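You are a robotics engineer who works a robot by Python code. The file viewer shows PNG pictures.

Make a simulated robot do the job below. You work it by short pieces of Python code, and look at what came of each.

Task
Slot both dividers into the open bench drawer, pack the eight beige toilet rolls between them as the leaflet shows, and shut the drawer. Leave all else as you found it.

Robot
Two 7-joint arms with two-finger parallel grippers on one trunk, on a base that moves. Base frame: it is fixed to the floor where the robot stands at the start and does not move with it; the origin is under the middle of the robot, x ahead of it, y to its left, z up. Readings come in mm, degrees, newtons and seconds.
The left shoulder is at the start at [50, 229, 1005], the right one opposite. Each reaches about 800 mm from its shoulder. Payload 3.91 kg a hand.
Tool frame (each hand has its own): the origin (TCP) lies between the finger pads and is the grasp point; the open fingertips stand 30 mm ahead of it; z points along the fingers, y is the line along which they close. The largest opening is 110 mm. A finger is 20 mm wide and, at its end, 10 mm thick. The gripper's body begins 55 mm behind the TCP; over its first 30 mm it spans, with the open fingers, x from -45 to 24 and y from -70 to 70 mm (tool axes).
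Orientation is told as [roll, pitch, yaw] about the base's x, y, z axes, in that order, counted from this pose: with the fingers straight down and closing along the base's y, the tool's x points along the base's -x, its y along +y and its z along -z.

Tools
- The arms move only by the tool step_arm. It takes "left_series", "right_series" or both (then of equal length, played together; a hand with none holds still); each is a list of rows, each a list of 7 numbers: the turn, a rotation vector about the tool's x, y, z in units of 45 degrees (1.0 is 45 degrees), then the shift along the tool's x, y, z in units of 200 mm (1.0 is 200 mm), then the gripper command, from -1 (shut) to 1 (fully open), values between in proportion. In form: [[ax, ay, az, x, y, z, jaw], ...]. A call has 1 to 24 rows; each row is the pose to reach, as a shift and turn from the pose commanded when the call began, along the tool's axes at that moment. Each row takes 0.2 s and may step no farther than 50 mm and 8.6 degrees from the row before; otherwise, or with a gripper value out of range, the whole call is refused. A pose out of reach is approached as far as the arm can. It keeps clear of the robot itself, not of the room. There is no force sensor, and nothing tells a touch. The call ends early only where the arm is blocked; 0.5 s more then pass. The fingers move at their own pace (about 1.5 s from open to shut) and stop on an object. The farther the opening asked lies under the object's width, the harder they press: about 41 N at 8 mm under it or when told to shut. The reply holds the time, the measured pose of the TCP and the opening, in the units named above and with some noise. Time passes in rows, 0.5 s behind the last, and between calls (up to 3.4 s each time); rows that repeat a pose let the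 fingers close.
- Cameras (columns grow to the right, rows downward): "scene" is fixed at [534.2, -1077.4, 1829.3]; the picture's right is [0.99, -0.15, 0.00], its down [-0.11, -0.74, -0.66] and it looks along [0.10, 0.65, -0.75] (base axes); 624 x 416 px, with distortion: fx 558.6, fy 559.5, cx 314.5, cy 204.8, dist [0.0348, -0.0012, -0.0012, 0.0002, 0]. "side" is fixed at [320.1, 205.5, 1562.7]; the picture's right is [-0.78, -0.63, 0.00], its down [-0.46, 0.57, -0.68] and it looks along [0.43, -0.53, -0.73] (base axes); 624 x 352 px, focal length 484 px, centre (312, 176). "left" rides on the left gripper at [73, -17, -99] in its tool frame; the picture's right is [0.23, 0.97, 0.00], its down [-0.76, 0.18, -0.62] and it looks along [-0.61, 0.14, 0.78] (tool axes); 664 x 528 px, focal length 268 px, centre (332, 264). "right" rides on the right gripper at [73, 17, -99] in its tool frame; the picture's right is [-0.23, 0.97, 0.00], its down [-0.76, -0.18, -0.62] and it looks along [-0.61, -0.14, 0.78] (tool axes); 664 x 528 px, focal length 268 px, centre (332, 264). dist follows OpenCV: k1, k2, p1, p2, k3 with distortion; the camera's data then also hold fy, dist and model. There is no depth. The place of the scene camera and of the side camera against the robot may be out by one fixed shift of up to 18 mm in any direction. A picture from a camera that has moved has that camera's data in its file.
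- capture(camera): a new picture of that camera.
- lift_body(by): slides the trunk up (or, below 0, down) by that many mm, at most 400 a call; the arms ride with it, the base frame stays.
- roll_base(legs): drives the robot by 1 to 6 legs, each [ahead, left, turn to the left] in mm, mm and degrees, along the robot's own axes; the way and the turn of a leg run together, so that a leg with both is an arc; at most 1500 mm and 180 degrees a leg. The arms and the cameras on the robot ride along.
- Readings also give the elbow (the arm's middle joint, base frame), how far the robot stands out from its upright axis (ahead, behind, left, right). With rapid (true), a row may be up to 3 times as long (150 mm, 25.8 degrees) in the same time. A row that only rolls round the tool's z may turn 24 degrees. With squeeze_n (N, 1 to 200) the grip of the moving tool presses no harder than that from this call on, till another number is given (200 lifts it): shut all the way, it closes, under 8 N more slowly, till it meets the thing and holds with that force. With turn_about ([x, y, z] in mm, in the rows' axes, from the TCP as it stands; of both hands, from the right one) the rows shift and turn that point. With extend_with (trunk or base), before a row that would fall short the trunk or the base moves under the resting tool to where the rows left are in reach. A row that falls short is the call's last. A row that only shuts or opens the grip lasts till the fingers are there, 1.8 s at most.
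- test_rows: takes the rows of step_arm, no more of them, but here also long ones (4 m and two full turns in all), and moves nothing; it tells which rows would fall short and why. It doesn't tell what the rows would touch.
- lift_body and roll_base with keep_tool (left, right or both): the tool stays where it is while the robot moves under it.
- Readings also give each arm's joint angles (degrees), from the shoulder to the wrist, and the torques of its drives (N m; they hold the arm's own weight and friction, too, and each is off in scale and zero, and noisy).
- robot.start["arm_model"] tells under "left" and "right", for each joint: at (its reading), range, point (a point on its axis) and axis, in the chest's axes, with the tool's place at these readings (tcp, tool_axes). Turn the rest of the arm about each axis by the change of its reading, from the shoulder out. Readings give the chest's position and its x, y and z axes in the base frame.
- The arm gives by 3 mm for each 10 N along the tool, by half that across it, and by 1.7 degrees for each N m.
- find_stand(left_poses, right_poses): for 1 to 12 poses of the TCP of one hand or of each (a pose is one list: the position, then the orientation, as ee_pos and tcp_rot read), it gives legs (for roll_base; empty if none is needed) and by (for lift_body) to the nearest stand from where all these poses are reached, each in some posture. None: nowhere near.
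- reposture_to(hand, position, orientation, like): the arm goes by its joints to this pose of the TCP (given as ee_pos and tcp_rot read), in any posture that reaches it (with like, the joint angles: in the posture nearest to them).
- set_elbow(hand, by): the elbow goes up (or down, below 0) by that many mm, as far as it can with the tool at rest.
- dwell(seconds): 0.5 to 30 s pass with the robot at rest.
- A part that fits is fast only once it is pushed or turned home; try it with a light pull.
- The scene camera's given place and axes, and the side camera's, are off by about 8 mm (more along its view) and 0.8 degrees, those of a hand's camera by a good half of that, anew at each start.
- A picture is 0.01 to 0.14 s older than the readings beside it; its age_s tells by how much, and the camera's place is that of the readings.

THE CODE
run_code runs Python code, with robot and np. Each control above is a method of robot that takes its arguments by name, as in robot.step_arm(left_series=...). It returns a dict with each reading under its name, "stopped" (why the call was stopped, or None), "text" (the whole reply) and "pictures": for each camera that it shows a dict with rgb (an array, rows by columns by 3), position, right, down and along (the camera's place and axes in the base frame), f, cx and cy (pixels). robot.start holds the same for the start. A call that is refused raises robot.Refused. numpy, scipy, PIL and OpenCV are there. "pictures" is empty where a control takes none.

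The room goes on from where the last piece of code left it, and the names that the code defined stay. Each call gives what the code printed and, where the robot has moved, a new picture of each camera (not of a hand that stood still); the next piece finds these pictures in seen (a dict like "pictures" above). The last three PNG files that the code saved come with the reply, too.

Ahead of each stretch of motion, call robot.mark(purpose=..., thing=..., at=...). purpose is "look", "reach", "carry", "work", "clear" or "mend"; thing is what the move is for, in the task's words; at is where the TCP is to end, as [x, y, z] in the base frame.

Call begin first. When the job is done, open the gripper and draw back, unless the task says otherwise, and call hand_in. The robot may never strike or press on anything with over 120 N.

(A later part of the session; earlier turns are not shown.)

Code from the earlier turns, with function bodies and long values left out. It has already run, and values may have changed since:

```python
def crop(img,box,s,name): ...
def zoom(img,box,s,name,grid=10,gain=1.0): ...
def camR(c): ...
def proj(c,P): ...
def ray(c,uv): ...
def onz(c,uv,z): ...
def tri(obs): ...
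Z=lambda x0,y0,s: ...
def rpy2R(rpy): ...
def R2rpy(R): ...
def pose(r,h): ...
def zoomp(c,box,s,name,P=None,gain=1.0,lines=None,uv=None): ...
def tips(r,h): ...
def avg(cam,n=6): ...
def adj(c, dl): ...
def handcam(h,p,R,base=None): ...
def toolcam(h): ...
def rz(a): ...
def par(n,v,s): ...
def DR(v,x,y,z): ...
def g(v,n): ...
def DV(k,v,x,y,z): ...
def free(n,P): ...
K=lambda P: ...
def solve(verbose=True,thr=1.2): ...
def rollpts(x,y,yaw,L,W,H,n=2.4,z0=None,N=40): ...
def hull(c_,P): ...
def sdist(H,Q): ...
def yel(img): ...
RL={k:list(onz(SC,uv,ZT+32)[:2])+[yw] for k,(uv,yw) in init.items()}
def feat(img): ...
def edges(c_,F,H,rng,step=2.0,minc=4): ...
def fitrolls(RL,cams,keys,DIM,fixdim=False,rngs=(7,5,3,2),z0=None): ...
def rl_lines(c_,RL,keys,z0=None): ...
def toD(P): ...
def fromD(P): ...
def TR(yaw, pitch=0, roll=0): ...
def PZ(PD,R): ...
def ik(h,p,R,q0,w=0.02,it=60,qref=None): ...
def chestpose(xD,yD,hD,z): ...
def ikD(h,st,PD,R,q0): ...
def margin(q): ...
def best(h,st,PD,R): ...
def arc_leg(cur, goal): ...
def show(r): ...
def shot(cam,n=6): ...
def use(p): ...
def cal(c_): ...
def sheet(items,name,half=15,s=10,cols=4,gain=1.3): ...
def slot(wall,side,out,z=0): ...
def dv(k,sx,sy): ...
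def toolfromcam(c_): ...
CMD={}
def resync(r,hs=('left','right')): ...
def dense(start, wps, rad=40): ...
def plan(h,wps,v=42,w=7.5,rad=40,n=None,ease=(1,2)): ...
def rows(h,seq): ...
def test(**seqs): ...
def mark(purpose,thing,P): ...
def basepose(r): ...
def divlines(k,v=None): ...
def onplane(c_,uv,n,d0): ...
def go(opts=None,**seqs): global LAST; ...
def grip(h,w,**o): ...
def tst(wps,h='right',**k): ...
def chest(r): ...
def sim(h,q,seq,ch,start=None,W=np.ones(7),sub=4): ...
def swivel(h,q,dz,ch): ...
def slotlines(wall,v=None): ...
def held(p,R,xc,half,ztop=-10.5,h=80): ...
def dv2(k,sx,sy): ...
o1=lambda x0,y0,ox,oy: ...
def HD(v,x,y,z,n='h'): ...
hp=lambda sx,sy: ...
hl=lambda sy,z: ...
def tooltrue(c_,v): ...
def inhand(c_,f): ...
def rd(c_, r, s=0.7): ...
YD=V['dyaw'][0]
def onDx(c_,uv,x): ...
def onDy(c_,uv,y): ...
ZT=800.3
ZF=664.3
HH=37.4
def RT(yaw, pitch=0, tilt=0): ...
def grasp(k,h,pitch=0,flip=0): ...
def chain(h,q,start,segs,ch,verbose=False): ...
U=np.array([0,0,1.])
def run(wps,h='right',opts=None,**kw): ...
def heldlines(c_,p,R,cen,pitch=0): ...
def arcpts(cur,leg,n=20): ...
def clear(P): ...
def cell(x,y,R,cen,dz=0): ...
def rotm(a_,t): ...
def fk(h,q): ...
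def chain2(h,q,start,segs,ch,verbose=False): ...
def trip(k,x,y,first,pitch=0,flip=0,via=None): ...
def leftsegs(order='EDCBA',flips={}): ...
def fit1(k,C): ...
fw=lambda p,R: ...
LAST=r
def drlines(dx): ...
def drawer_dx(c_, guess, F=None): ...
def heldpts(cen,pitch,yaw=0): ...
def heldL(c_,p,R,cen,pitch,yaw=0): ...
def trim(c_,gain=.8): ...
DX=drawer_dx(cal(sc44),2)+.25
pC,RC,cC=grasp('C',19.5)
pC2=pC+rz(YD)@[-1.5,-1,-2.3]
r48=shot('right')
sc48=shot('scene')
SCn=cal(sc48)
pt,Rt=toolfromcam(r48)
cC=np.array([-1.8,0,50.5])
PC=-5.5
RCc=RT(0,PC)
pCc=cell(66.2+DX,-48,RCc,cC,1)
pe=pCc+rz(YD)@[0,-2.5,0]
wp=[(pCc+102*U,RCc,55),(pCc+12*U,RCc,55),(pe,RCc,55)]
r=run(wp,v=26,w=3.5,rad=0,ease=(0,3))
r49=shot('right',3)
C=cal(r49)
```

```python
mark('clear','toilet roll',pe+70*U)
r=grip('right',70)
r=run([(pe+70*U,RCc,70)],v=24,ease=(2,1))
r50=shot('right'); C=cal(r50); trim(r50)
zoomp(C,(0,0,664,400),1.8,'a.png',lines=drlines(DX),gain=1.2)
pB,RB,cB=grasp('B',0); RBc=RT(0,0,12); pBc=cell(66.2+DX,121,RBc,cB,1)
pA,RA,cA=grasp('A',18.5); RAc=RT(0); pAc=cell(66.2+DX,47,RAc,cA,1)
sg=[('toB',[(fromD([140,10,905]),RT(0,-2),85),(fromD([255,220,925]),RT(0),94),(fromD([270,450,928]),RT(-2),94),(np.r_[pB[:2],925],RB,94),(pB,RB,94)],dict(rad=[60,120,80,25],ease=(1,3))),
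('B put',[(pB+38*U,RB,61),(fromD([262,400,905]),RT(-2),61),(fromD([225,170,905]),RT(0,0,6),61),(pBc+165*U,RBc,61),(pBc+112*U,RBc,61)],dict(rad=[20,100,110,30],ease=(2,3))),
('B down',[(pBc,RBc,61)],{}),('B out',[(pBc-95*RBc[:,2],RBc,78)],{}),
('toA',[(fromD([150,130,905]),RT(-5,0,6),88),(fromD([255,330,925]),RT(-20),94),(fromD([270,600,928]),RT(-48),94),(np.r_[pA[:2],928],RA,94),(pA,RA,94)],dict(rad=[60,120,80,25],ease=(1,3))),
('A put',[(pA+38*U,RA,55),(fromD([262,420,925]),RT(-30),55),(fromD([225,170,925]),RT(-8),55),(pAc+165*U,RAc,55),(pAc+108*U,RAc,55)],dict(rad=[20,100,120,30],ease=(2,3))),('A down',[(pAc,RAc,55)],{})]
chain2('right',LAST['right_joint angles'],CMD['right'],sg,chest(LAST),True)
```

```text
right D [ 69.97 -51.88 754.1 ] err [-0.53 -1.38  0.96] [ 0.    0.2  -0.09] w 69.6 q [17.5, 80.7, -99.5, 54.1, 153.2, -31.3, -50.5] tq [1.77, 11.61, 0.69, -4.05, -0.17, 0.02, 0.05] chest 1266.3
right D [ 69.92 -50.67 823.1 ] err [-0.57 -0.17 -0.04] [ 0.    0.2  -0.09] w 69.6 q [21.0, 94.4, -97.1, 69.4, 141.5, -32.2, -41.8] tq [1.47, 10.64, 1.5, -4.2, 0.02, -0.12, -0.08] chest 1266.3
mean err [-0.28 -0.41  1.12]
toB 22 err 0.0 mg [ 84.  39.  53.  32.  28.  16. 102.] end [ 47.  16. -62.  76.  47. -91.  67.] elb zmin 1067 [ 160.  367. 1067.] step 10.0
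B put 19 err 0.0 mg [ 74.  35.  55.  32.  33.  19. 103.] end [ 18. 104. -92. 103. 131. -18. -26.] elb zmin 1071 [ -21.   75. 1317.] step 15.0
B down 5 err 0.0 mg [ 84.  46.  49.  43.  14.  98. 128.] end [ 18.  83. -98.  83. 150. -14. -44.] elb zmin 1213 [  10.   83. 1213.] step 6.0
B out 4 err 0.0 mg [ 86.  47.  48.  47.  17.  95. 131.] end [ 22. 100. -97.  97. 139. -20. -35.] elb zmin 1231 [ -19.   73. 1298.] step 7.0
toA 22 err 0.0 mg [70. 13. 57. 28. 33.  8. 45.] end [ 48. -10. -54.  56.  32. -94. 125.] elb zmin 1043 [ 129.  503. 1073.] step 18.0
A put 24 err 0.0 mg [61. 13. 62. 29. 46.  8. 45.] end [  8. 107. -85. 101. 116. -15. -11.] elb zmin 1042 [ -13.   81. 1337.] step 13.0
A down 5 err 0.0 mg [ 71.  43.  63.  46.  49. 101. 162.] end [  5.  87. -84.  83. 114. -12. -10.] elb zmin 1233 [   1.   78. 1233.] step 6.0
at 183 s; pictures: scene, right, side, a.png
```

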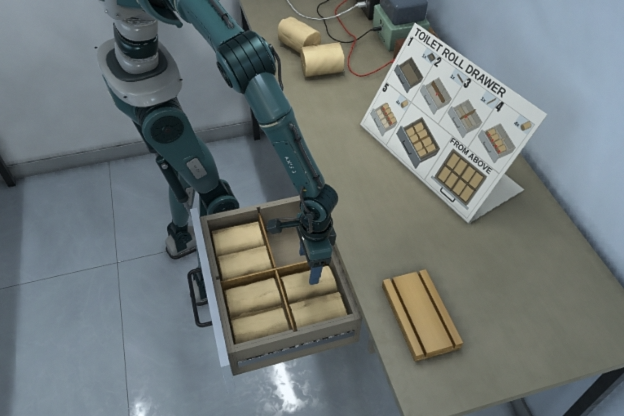

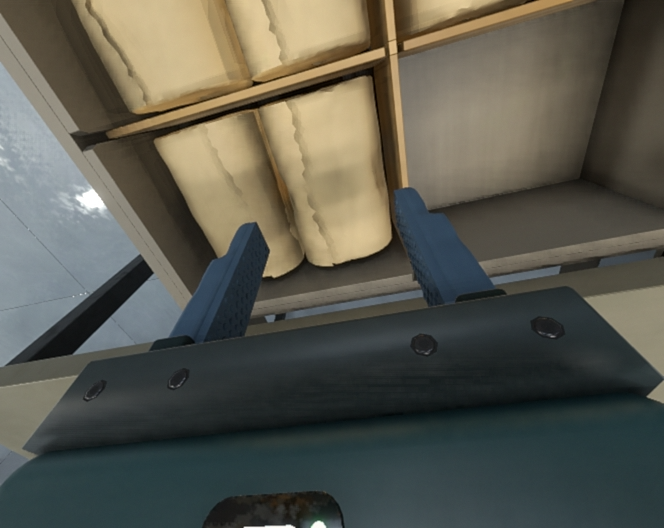

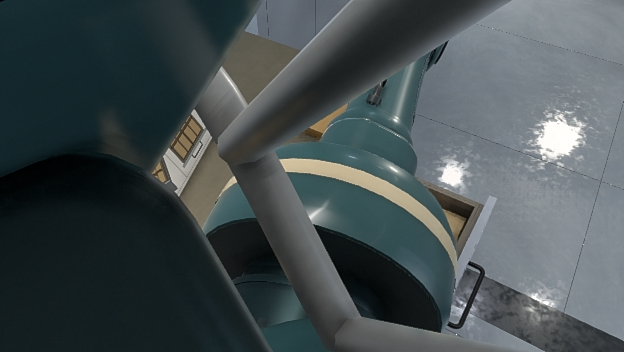

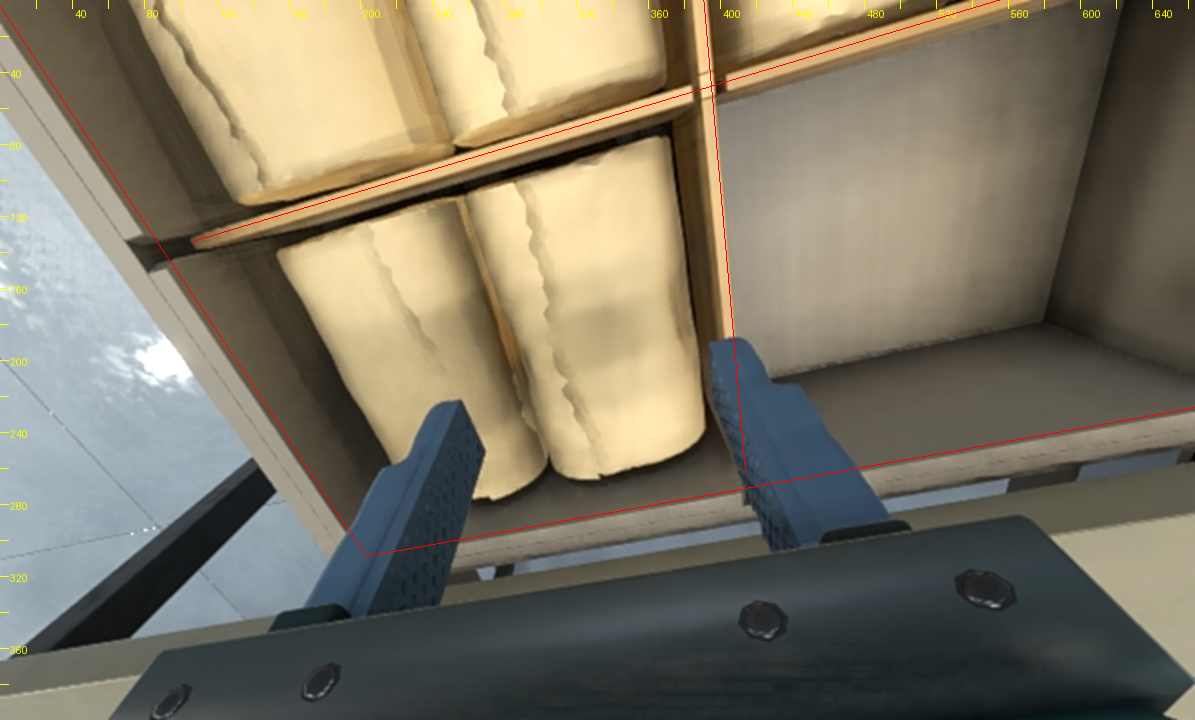

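```python
for k in 'AB': RL[k][:2]+=(rz(YD)@[-1.2,-2.2,0])[:2]
pB,RB,cB=grasp('B',0)
mark('reach','toilet roll',pB)
r=run([(fromD([140,10,905]),RT(0,-2),85),(fromD([255,220,925]),RT(0),94),(fromD([270,450,928]),RT(-2),94),(np.r_[pB[:2],925],RB,94),(pB,RB,94)],rad=[60,120,80,25],ease=(1,3))
r51=shot('right'); C=cal(r51)
T_=fit1('B',C); pt,Rt=toolfromcam(r51); cB=Rt.T@(np.r_[T_['B'][:2],ZT+HH]-pt); print('centre in tool',cB); print(toD(pt))
zoomp(C,(0,0,664,400),1.8,'a.png',lines=rl_lines(C,T_,'B')+rl_lines(C,RL,'A'))
```

```text
right D [304.84 627.88 867.7 ] err [ 0.55 -0.19  0.  ] [-0.01 -0.1  -0.16] w 94.6 q [47.7, 16.3, -63.1, 76.3, 48.2, -90.6, 67.3] tq [11.15, -0.3, 5.66, 5.22, -0.04, 0.02, 0.03] chest 1266.6
B shift [-0.55 -2.35] yaw -1.7 med 0.8
centre in tool [ 0.94 -2.25 31.54]
[304.79 627.95 869.23]
at 188 s; pictures: scene, right, side, a.png
```

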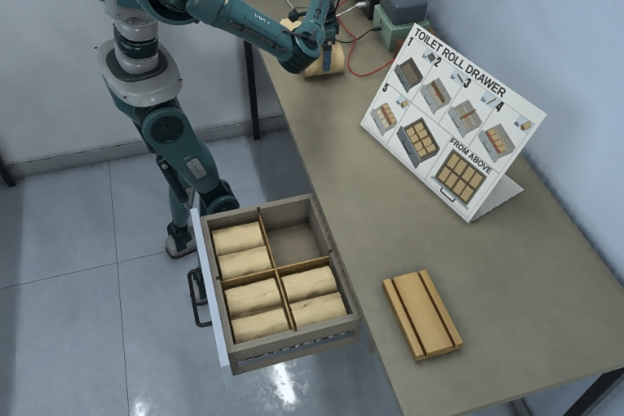

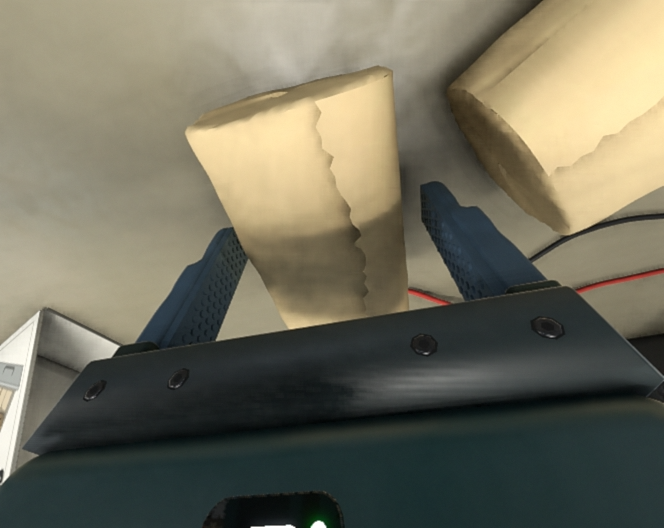

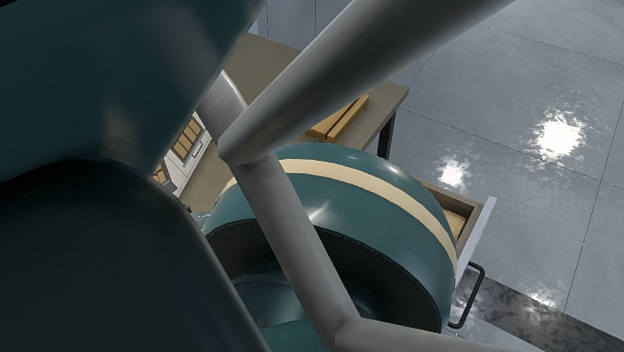

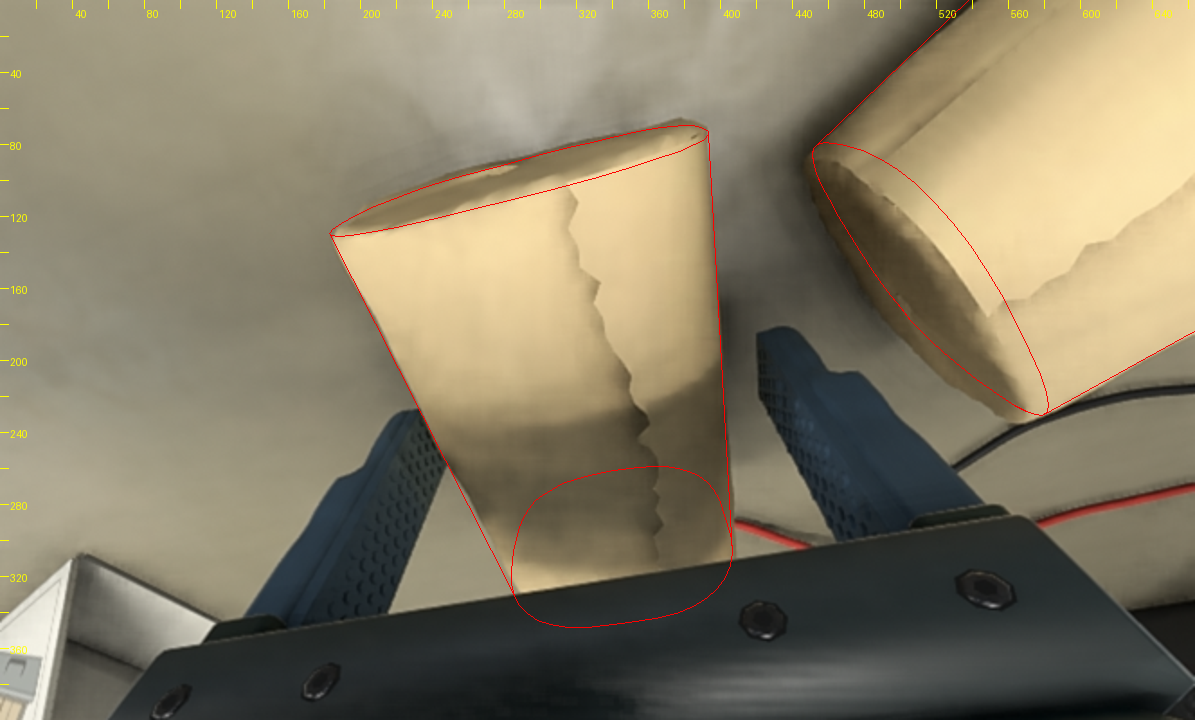

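```python
TA=fit1('A',C)
r=grip('right',61,squeeze_n=8)
cB=np.array([1.2,0,31.5]); RBc=RT(1,0,12); pBc=cell(66.2+DX,121,RBc,cB,1)
mark('carry','toilet roll',pBc)
r=run([(pB+38*U,RB,61),(fromD([258,400,905]),RT(-2),61),(fromD([225,170,908]),RT(0,0,6),61),(pBc+168*U,RBc,61),(pBc+114*U,RBc,61)],v=38,rad=[20,100,110,30],ease=(2,3))
r52=shot('right'); sc52=shot('scene'); C=cal(r52); SCn=cal(sc52); pt,Rt=toolfromcam(r52); trim(r52)
zoomp(C,(0,0,664,400),1.8,'a.png',lines=heldL(C,pt,Rt,cB,0,-1)+drlines(DX))
zoomp(SCn,(230,140,360,270),7,'b.png',lines=heldL(SCn,pt,Rt,cB,0,-1),gain=1.2)
```

```text
A shift [ 2.26 -3.07] yaw 0.0 med 0.3
right D [304.69 627.49 867.4 ] err [ 0.4  -0.58 -0.3 ] [-0.11 -0.09 -0.16] w 62.2 q [47.7, 16.3, -63.1, 76.4, 48.2, -90.6, 67.3] tq [11.5, -0.69, 5.86, 4.87, 0.0, 0.04, -0.02] chest 1266.6
right D [ 69.34 114.2  846.8 ] err [ 0.69 -0.27 -0.72] [ 0.1   0.41 -0.16] w 62.4 q [23.0, 104.1, -94.6, 103.4, 127.6, -20.1, -23.6] tq [1.4, 9.25, 2.96, -0.45, 0.02, -0.13, 0.02] chest 1266.7
mean err [ 0.1  -0.52 -0.88]
at 196 s; pictures: scene, right, side, a.png, b.png
```

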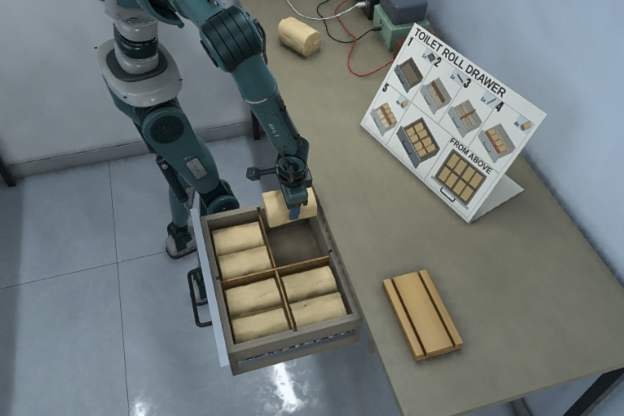

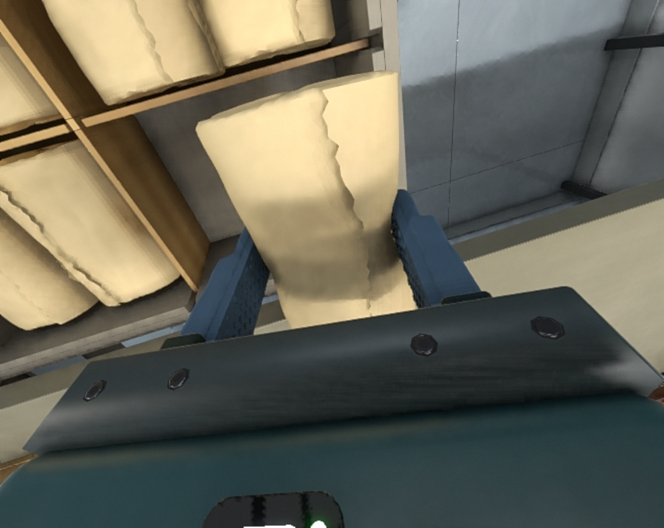

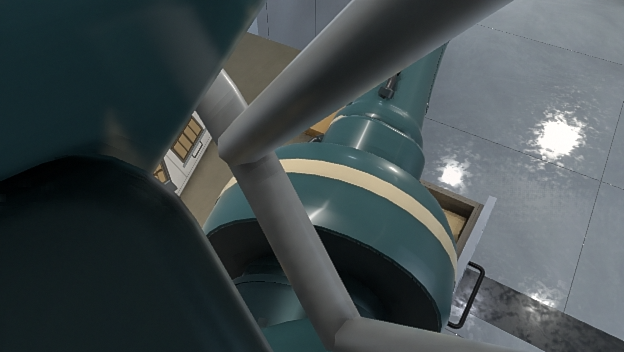

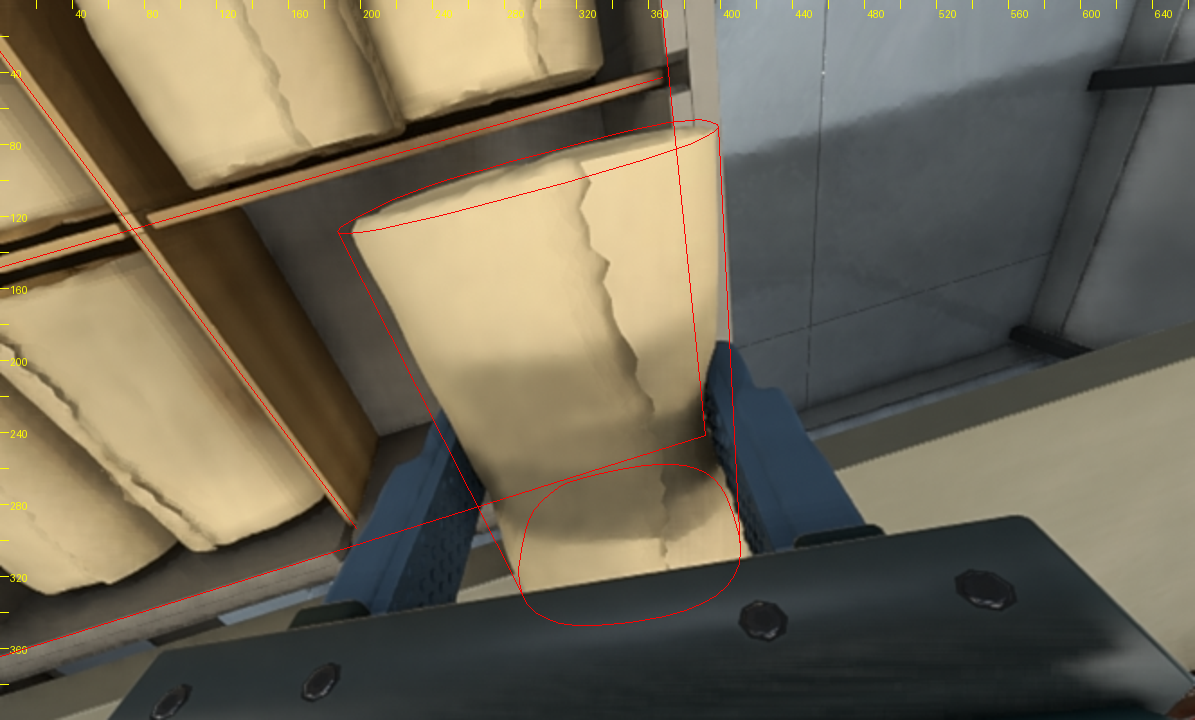

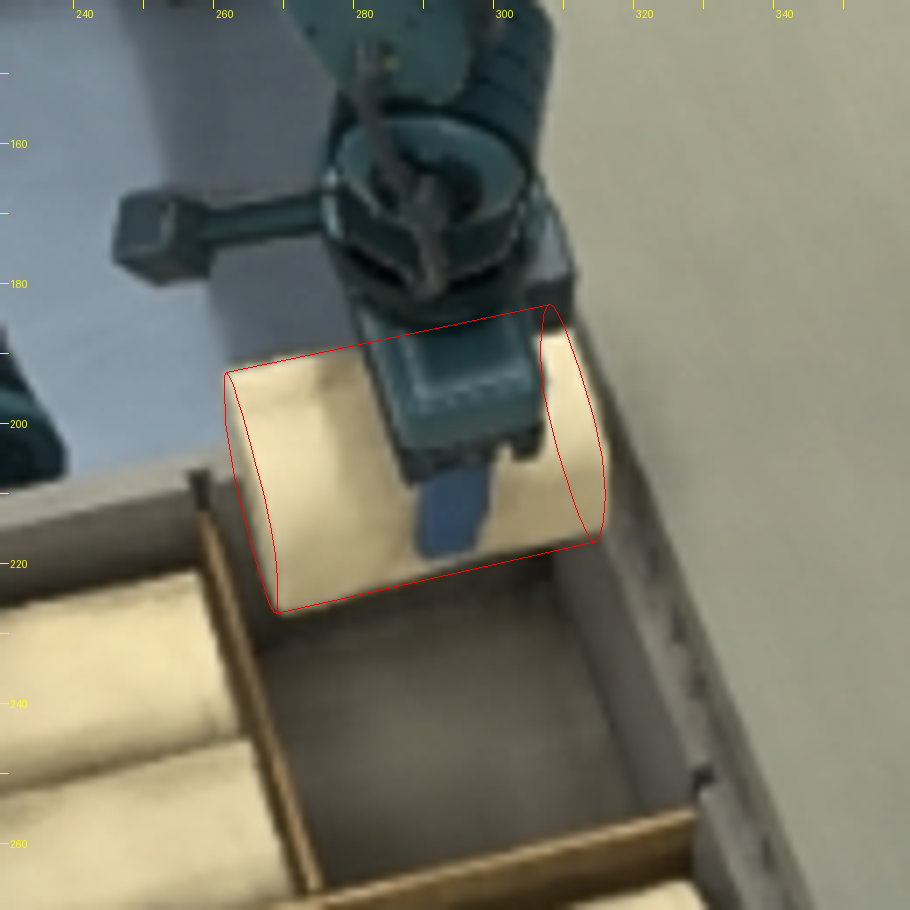

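```python
cB=np.array([0.3,0,32]); RBc=RT(0.7,-3,12); pBc=cell(66.2+DX,121,RBc,cB,1)
r=run([(pBc+100*U,RBc,61),(pBc,RBc,61)],v=28,w=3,rad=0,ease=(1,3))
mark('clear','toilet roll',pBc-95*RBc[:,2])
r=grip('right',78)
r=run([(pBc-95*RBc[:,2],RBc,78)],v=30,ease=(2,1))
r53=shot('right'); C=cal(r53); trim(r53)
IN={'B':np.r_[fromD([66.2+DX,130,0])[:2],YD]}
zoomp(C,(0,0,664,400),1.8,'a.png',lines=rl_lines(C,IN,'B',z0=ZF)+drlines(DX))
```

```text
right D [ 69.74 114.15 735.6 ] err [ 0.31 -0.23  1.65] [ 0.19  0.02 -0.2 ] w 62.4 q [18.5, 83.5, -96.0, 82.7, 138.5, -18.2, -33.3] tq [2.25, 9.86, 1.65, -0.31, -0.06, -0.1, 0.04] chest 1266.7
right D [ 69.75 114.25 735.6 ] err [ 0.33 -0.13  1.65] [ 0.19  0.02 -0.1 ] w 78.0 q [18.5, 83.5, -96.0, 82.7, 138.5, -18.2, -33.3] tq [1.66, 9.86, 1.78, -0.34, 0.05, -0.11, -0.03] chest 1266.7
right D [ 73.67  94.2  828.  ] err [-0.72 -0.52  1.24] [ 0.19  0.02 -0.2 ] w 78.0 q [20.7, 99.8, -92.6, 95.6, 132.8, -24.4, -28.6] tq [1.27, 9.86, 2.65, -0.68, -0.04, -0.2, 0.0] chest 1266.6
mean err [-0.59 -0.17  1.33]
at 200 s; pictures: scene, right, side, a.png
```

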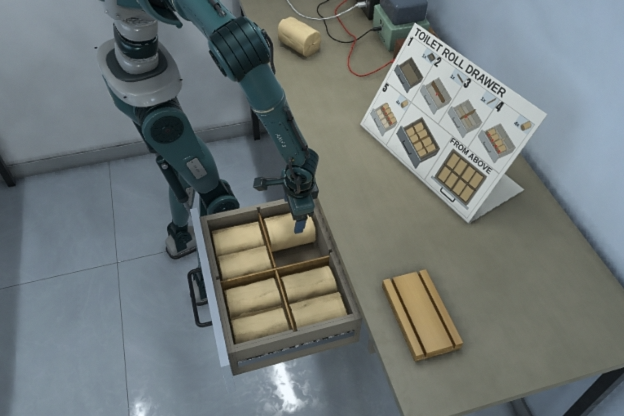

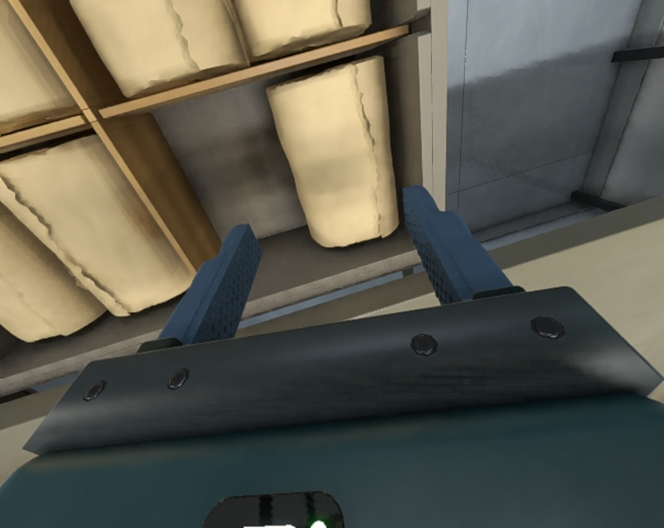

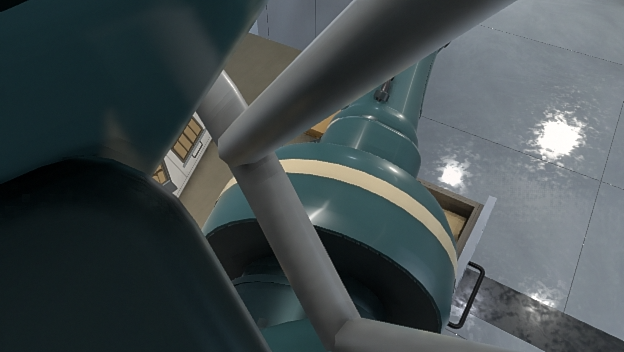

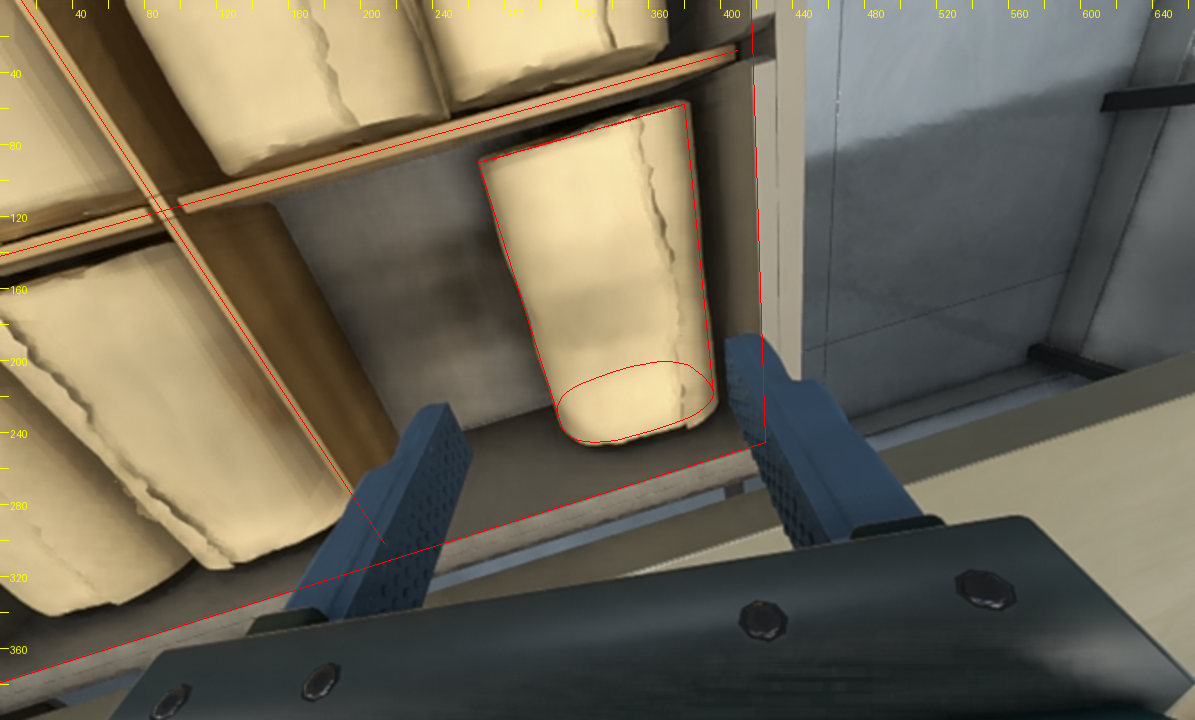

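```python
RL['A']=TA['A']; pA,RA,cA=grasp('A',18.5)
mark('reach','toilet roll',pA)
r=run([(fromD([150,130,908]),RT(-5,0,6),88),(fromD([255,330,925]),RT(-20),94),(fromD([270,600,928]),RT(-48),94),(np.r_[pA[:2],928],RA,94),(pA,RA,94)],rad=[60,120,80,25],ease=(1,3))
r54=shot('right'); C=cal(r54)
T_=fit1('A',C); pt,Rt=toolfromcam(r54); cA=Rt.T@(np.r_[T_['A'][:2],ZT+HH]-pt); print('centre in tool',cA); print(toD(pt))
zoomp(C,(0,0,664,400),1.8,'a.png',lines=rl_lines(C,T_,'A'))
```

```text
right D [272.48 762.99 885.3 ] err [ 1.61  0.29 -0.9 ] [-0.05  0.09 -0.18] w 93.2 q [51.4, -7.8, -61.3, 55.5, 40.4, -91.3, 128.2] tq [12.04, -3.02, 4.28, 6.05, -0.02, -0.03, -0.02] chest 1266.8
A shift [-0.48  0.31] yaw -0.5 med 0.6
centre in tool [ 0.38 -1.71 48.22]
[272.32 763.62 885.91]
at 205 s; pictures: scene, right, side, a.png
```

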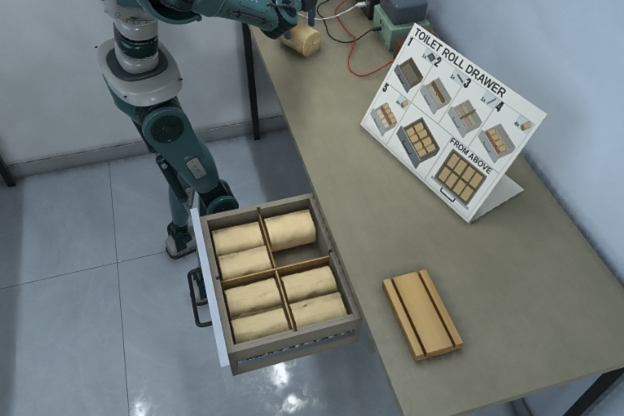

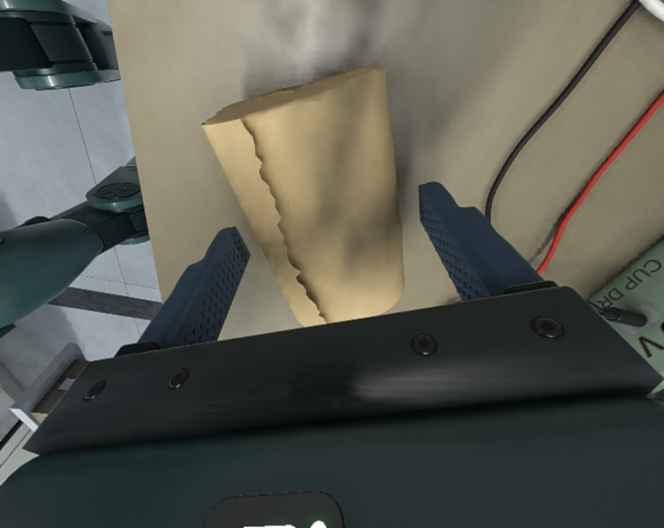

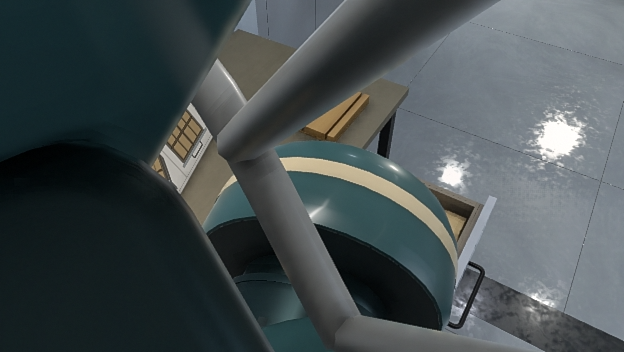

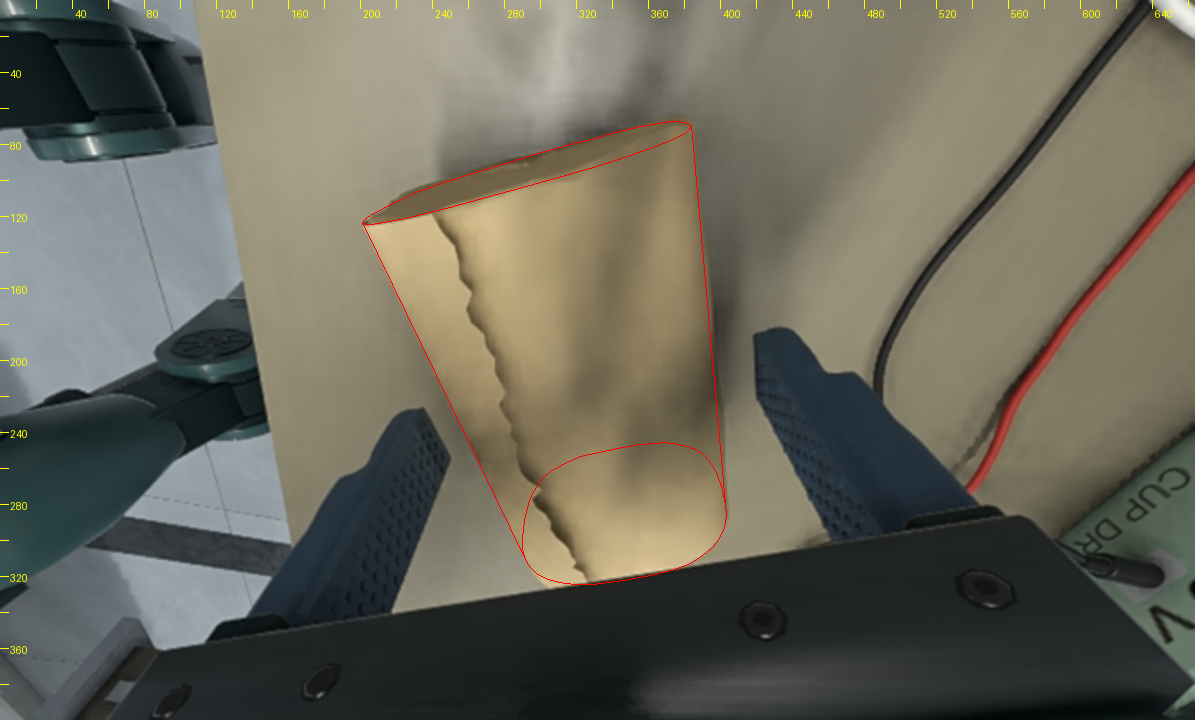

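```python
r=grip('right',55,squeeze_n=8)
cA=np.array([0.4,0,49.5]); RAc=RT(0.3); pAc=cell(66.2+DX,46,RAc,cA,1)
mark('carry','toilet roll',pAc)
r=run([(pA+38*U,RA,55),(fromD([255,420,925]),RT(-30),55),(fromD([225,170,925]),RT(-8),55),(pAc+168*U,RAc,55),(pAc+114*U,RAc,55)],v=41,rad=[20,100,120,30],ease=(2,3))
r55=shot('right'); sc55=shot('scene'); C=cal(r55); SCn=cal(sc55); pt,Rt=toolfromcam(r55); trim(r55)
zoomp(C,(0,0,664,400),1.8,'a.png',lines=heldL(C,pt,Rt,cA,0)+drlines(DX))
zoomp(SCn,(240,170,360,290),8,'b.png',lines=heldL(SCn,pt,Rt,cA,0),gain=1.2)
```

```text
right D [271.54 761.9  886.  ] err [ 0.66 -0.8  -0.2 ] [ 0.13  0.18 -0.38] w 54.1 q [51.3, -7.7, -61.2, 55.8, 40.3, -91.5, 128.3] tq [11.4, -3.2, 4.28, 5.85, -0.08, 0.06, -0.03] chest 1266.8
right D [ 67.86  46.45 866.7 ] err [0.01 0.45 0.5 ] [ 0.2   0.1  -0.29] w 54.8 q [20.3, 107.8, -92.5, 101.1, 109.9, -19.1, -7.5] tq [0.4, 9.77, 2.16, -1.24, -0.11, 0.06, 0.0] chest 1266.6
mean err [0.18 0.58 0.5 ]
at 214 s; pictures: scene, right, side, a.png, b.png
```

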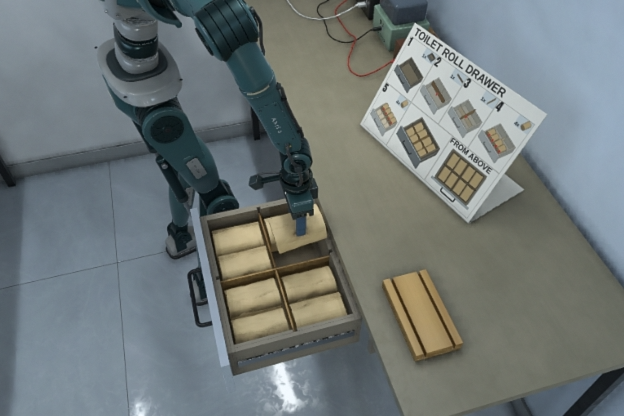

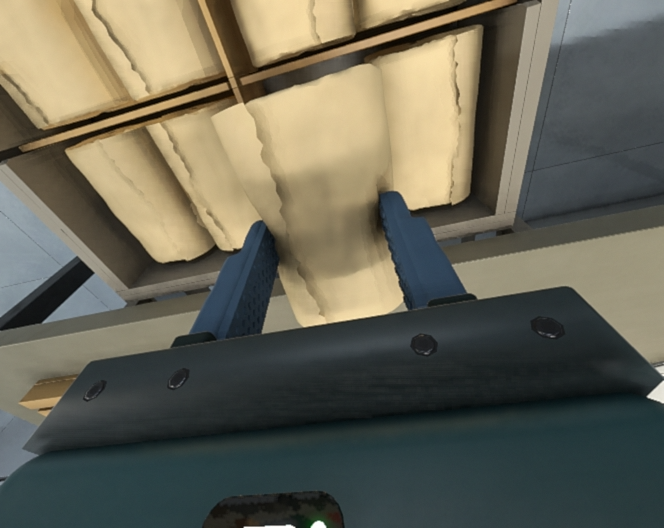

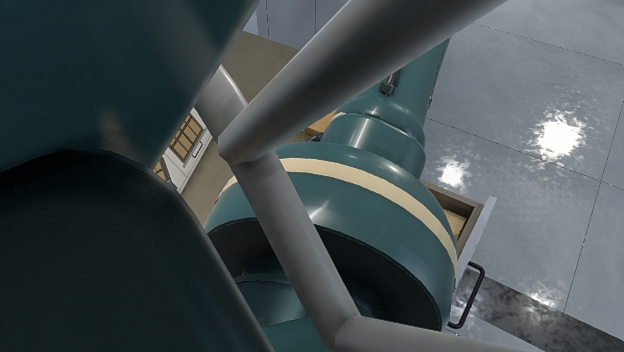

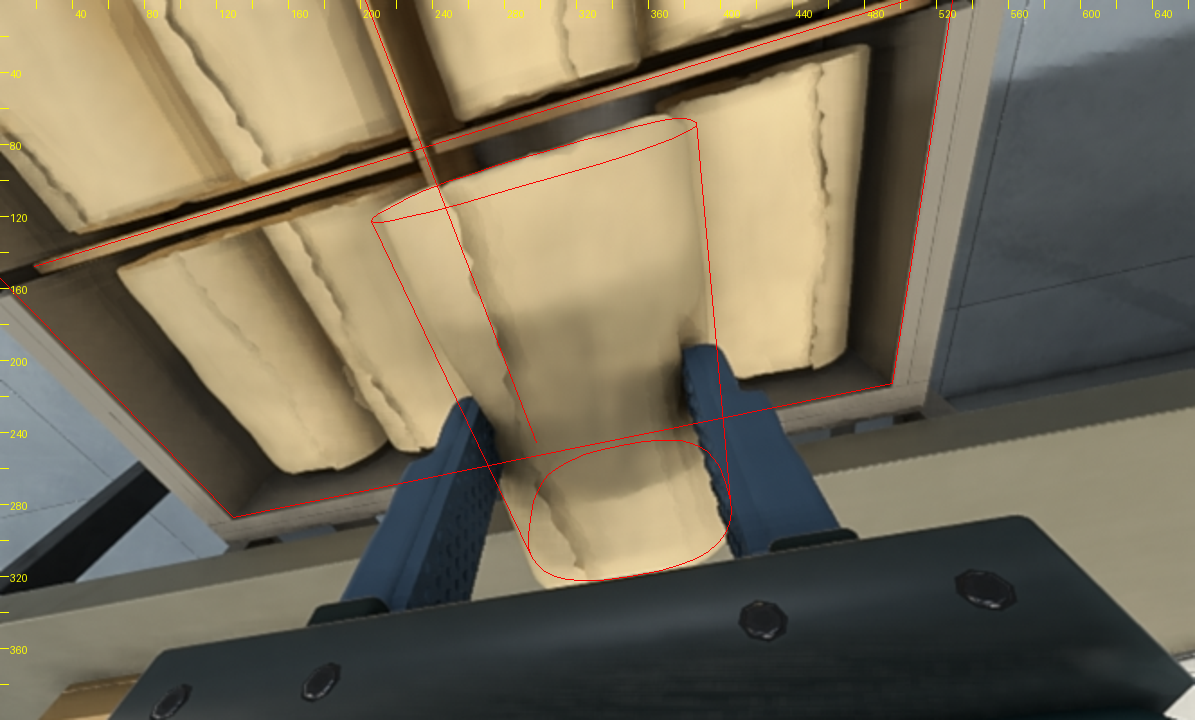

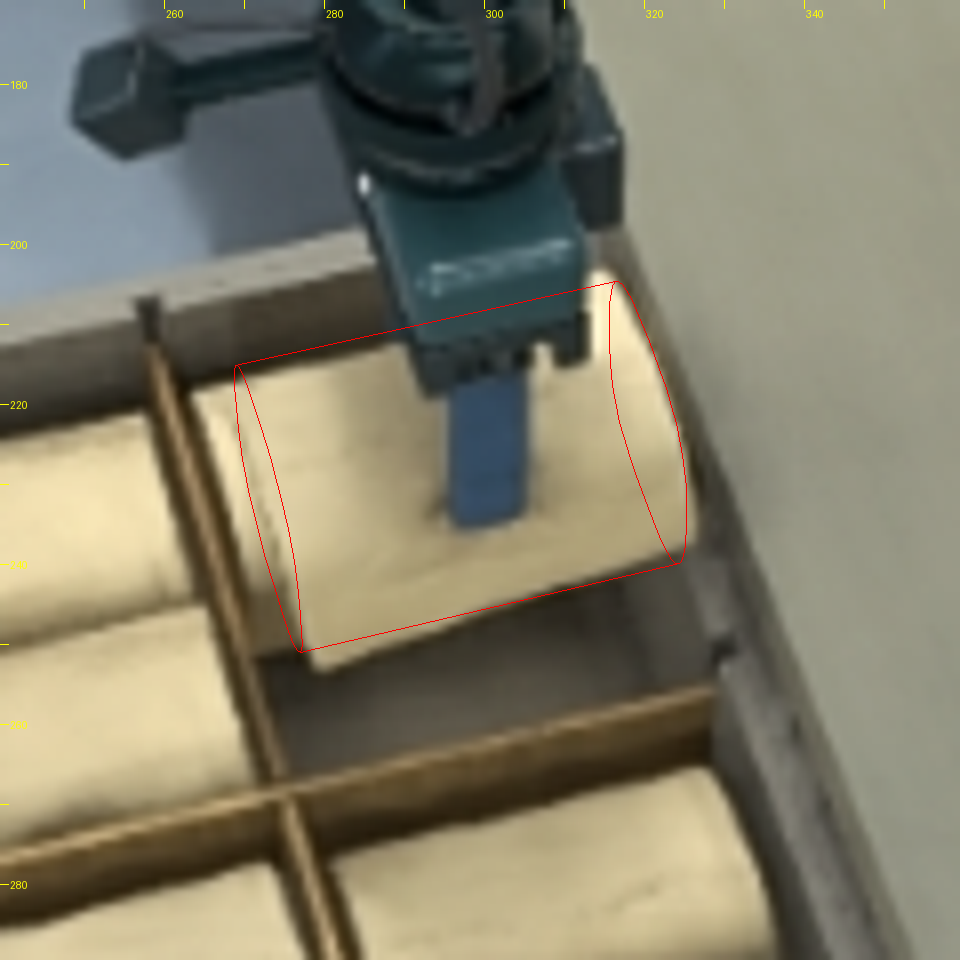

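```python
import inspect
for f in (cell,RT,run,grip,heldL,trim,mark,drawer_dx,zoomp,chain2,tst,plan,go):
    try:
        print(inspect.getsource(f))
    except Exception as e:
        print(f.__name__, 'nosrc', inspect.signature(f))
print(toD(CMD['right'][0]), DX, YD)
pr=shot('right','r_now'); ps=shot('scene','s_now')
```

```text
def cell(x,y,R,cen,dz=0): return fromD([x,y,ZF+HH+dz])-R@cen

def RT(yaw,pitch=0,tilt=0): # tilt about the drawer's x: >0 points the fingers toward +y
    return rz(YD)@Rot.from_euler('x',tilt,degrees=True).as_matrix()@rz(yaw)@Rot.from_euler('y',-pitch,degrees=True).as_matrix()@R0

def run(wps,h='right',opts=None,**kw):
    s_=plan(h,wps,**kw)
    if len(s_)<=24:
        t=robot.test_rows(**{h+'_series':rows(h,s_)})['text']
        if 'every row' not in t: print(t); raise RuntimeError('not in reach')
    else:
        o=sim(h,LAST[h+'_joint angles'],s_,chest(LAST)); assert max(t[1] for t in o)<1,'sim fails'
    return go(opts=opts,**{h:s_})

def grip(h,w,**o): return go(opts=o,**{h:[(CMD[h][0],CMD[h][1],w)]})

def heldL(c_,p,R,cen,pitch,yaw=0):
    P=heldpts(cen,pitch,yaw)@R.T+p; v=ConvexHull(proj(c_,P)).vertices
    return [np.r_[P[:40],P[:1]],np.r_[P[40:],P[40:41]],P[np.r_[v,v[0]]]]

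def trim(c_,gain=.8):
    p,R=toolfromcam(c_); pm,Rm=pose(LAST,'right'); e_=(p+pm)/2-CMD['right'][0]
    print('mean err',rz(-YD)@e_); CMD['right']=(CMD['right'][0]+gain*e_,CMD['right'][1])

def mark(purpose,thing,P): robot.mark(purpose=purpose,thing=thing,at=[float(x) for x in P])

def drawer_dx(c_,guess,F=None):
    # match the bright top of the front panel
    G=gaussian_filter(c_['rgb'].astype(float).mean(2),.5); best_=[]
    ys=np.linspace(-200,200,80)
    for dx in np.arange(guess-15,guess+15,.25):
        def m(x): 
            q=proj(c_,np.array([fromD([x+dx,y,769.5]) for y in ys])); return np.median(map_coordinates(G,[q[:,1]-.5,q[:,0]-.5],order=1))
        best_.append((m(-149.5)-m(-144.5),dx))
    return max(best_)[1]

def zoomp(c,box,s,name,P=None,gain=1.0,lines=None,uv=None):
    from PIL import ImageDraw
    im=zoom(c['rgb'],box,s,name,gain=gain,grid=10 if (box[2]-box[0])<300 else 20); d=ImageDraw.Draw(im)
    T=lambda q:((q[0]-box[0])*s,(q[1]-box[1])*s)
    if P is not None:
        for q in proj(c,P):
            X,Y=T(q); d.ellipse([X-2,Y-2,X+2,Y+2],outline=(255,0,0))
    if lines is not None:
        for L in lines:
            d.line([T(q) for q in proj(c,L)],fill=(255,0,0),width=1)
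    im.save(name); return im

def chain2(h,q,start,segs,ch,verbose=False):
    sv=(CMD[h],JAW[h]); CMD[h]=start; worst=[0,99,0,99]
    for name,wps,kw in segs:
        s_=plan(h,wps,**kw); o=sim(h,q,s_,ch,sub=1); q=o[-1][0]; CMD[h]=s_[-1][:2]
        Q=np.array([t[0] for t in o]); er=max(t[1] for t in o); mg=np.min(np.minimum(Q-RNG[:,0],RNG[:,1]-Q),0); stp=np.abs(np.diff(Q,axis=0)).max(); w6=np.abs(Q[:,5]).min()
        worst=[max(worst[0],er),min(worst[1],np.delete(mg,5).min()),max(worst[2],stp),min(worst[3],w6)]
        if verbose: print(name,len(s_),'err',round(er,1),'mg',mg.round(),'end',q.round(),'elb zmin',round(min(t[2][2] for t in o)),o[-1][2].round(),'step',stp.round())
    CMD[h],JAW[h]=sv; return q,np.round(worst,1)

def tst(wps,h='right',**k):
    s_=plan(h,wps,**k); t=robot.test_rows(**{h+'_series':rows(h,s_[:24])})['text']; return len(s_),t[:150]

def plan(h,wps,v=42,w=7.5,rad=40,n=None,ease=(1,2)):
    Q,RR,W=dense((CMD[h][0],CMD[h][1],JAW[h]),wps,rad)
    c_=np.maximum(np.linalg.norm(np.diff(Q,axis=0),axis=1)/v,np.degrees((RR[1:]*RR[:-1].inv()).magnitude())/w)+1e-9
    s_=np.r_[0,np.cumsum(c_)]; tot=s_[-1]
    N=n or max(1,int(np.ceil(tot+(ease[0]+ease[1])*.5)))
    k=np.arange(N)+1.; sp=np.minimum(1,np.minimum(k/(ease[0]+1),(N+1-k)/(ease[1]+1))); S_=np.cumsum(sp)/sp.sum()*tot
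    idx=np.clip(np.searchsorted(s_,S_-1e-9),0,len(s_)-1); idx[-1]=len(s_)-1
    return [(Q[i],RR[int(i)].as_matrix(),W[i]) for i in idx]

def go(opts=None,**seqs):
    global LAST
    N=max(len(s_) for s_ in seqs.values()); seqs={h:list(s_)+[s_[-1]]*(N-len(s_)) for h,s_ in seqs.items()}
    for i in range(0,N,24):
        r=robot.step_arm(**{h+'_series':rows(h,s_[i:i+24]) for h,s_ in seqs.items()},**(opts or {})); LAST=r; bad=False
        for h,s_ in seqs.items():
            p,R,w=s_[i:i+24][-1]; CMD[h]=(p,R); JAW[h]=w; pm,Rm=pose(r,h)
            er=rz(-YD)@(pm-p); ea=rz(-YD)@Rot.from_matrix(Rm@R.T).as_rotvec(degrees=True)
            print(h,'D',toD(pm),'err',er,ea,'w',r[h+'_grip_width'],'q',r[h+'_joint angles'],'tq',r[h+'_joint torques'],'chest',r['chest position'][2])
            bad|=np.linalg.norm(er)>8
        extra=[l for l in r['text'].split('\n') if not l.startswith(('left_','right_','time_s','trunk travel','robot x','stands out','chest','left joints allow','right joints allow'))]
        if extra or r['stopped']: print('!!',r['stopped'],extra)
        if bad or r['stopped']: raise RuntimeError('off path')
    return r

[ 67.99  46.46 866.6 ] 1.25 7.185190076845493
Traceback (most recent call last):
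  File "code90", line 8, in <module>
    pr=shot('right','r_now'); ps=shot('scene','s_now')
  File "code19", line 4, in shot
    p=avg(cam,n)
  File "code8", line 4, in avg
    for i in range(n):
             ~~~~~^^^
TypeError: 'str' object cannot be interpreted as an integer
at 214 s; pictures: none, as the robot has not moved
```

```python
pr=shot('right',4); ps=shot('scene',4)
cr=cal(pr); cs=cal(ps)
p_,R_=toolfromcam(cr); print(toD(p_))
cA=np.array([-1.8,0,50.5])
zoomp(cr,(0,0,664,528),1.5,'r_now.png',lines=heldL(cr,p_,R_,cA,-6.5)+drlines(DX))
q=proj(cs,np.array([fromD([0,0,760])]))[0]; print(q)
zoomp(cs,(int(q[0])-110,int(q[1])-90,int(q[0])+110,int(q[1])+70),5,'s_now.png')
```

```text
[ 74.14  47.52 859.42]
[274.93 265.22]
at 214 s; pictures: r_now.png, s_now.png
```

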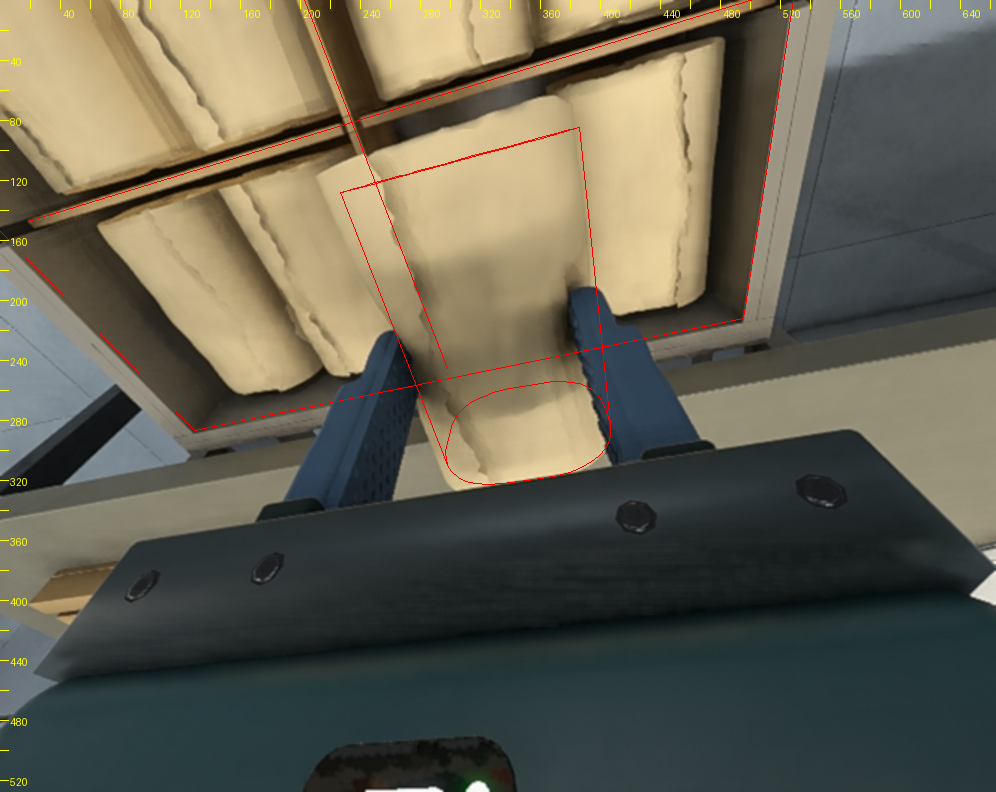

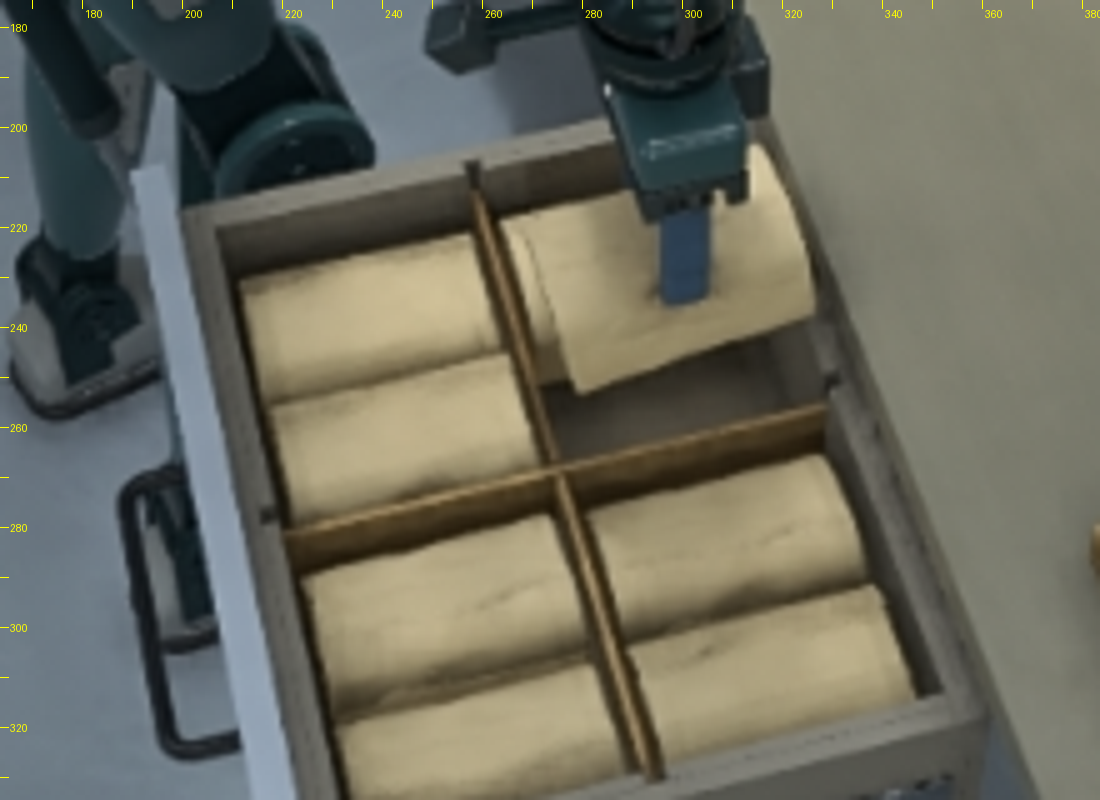

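```python
p_,R_=toolfromcam(pr); print(toD(p_))
zoomp(cr,(140,30,460,350),3,'r_now.png',lines=heldL(cr,p_,R_,cA,-6.5)+drlines(DX))
zoomp(cs,(240,180,350,290),8,'s_now.png',lines=heldL(cs,p_,R_,cA,-6.5)+drlines(DX))
RAc=RT(0.3,-6.5); pAc=cell(66.2+DX,46,RAc,cA,1); print(toD(pAc), toD(p_+R_@cA), HH, ZF)
```

```text
[ 68.45  46.72 866.92]
[ 71.38  46.02 753.08] [ 70.3   46.92 816.42] 37.4 664.3
at 214 s; pictures: r_now.png, s_now.png
```

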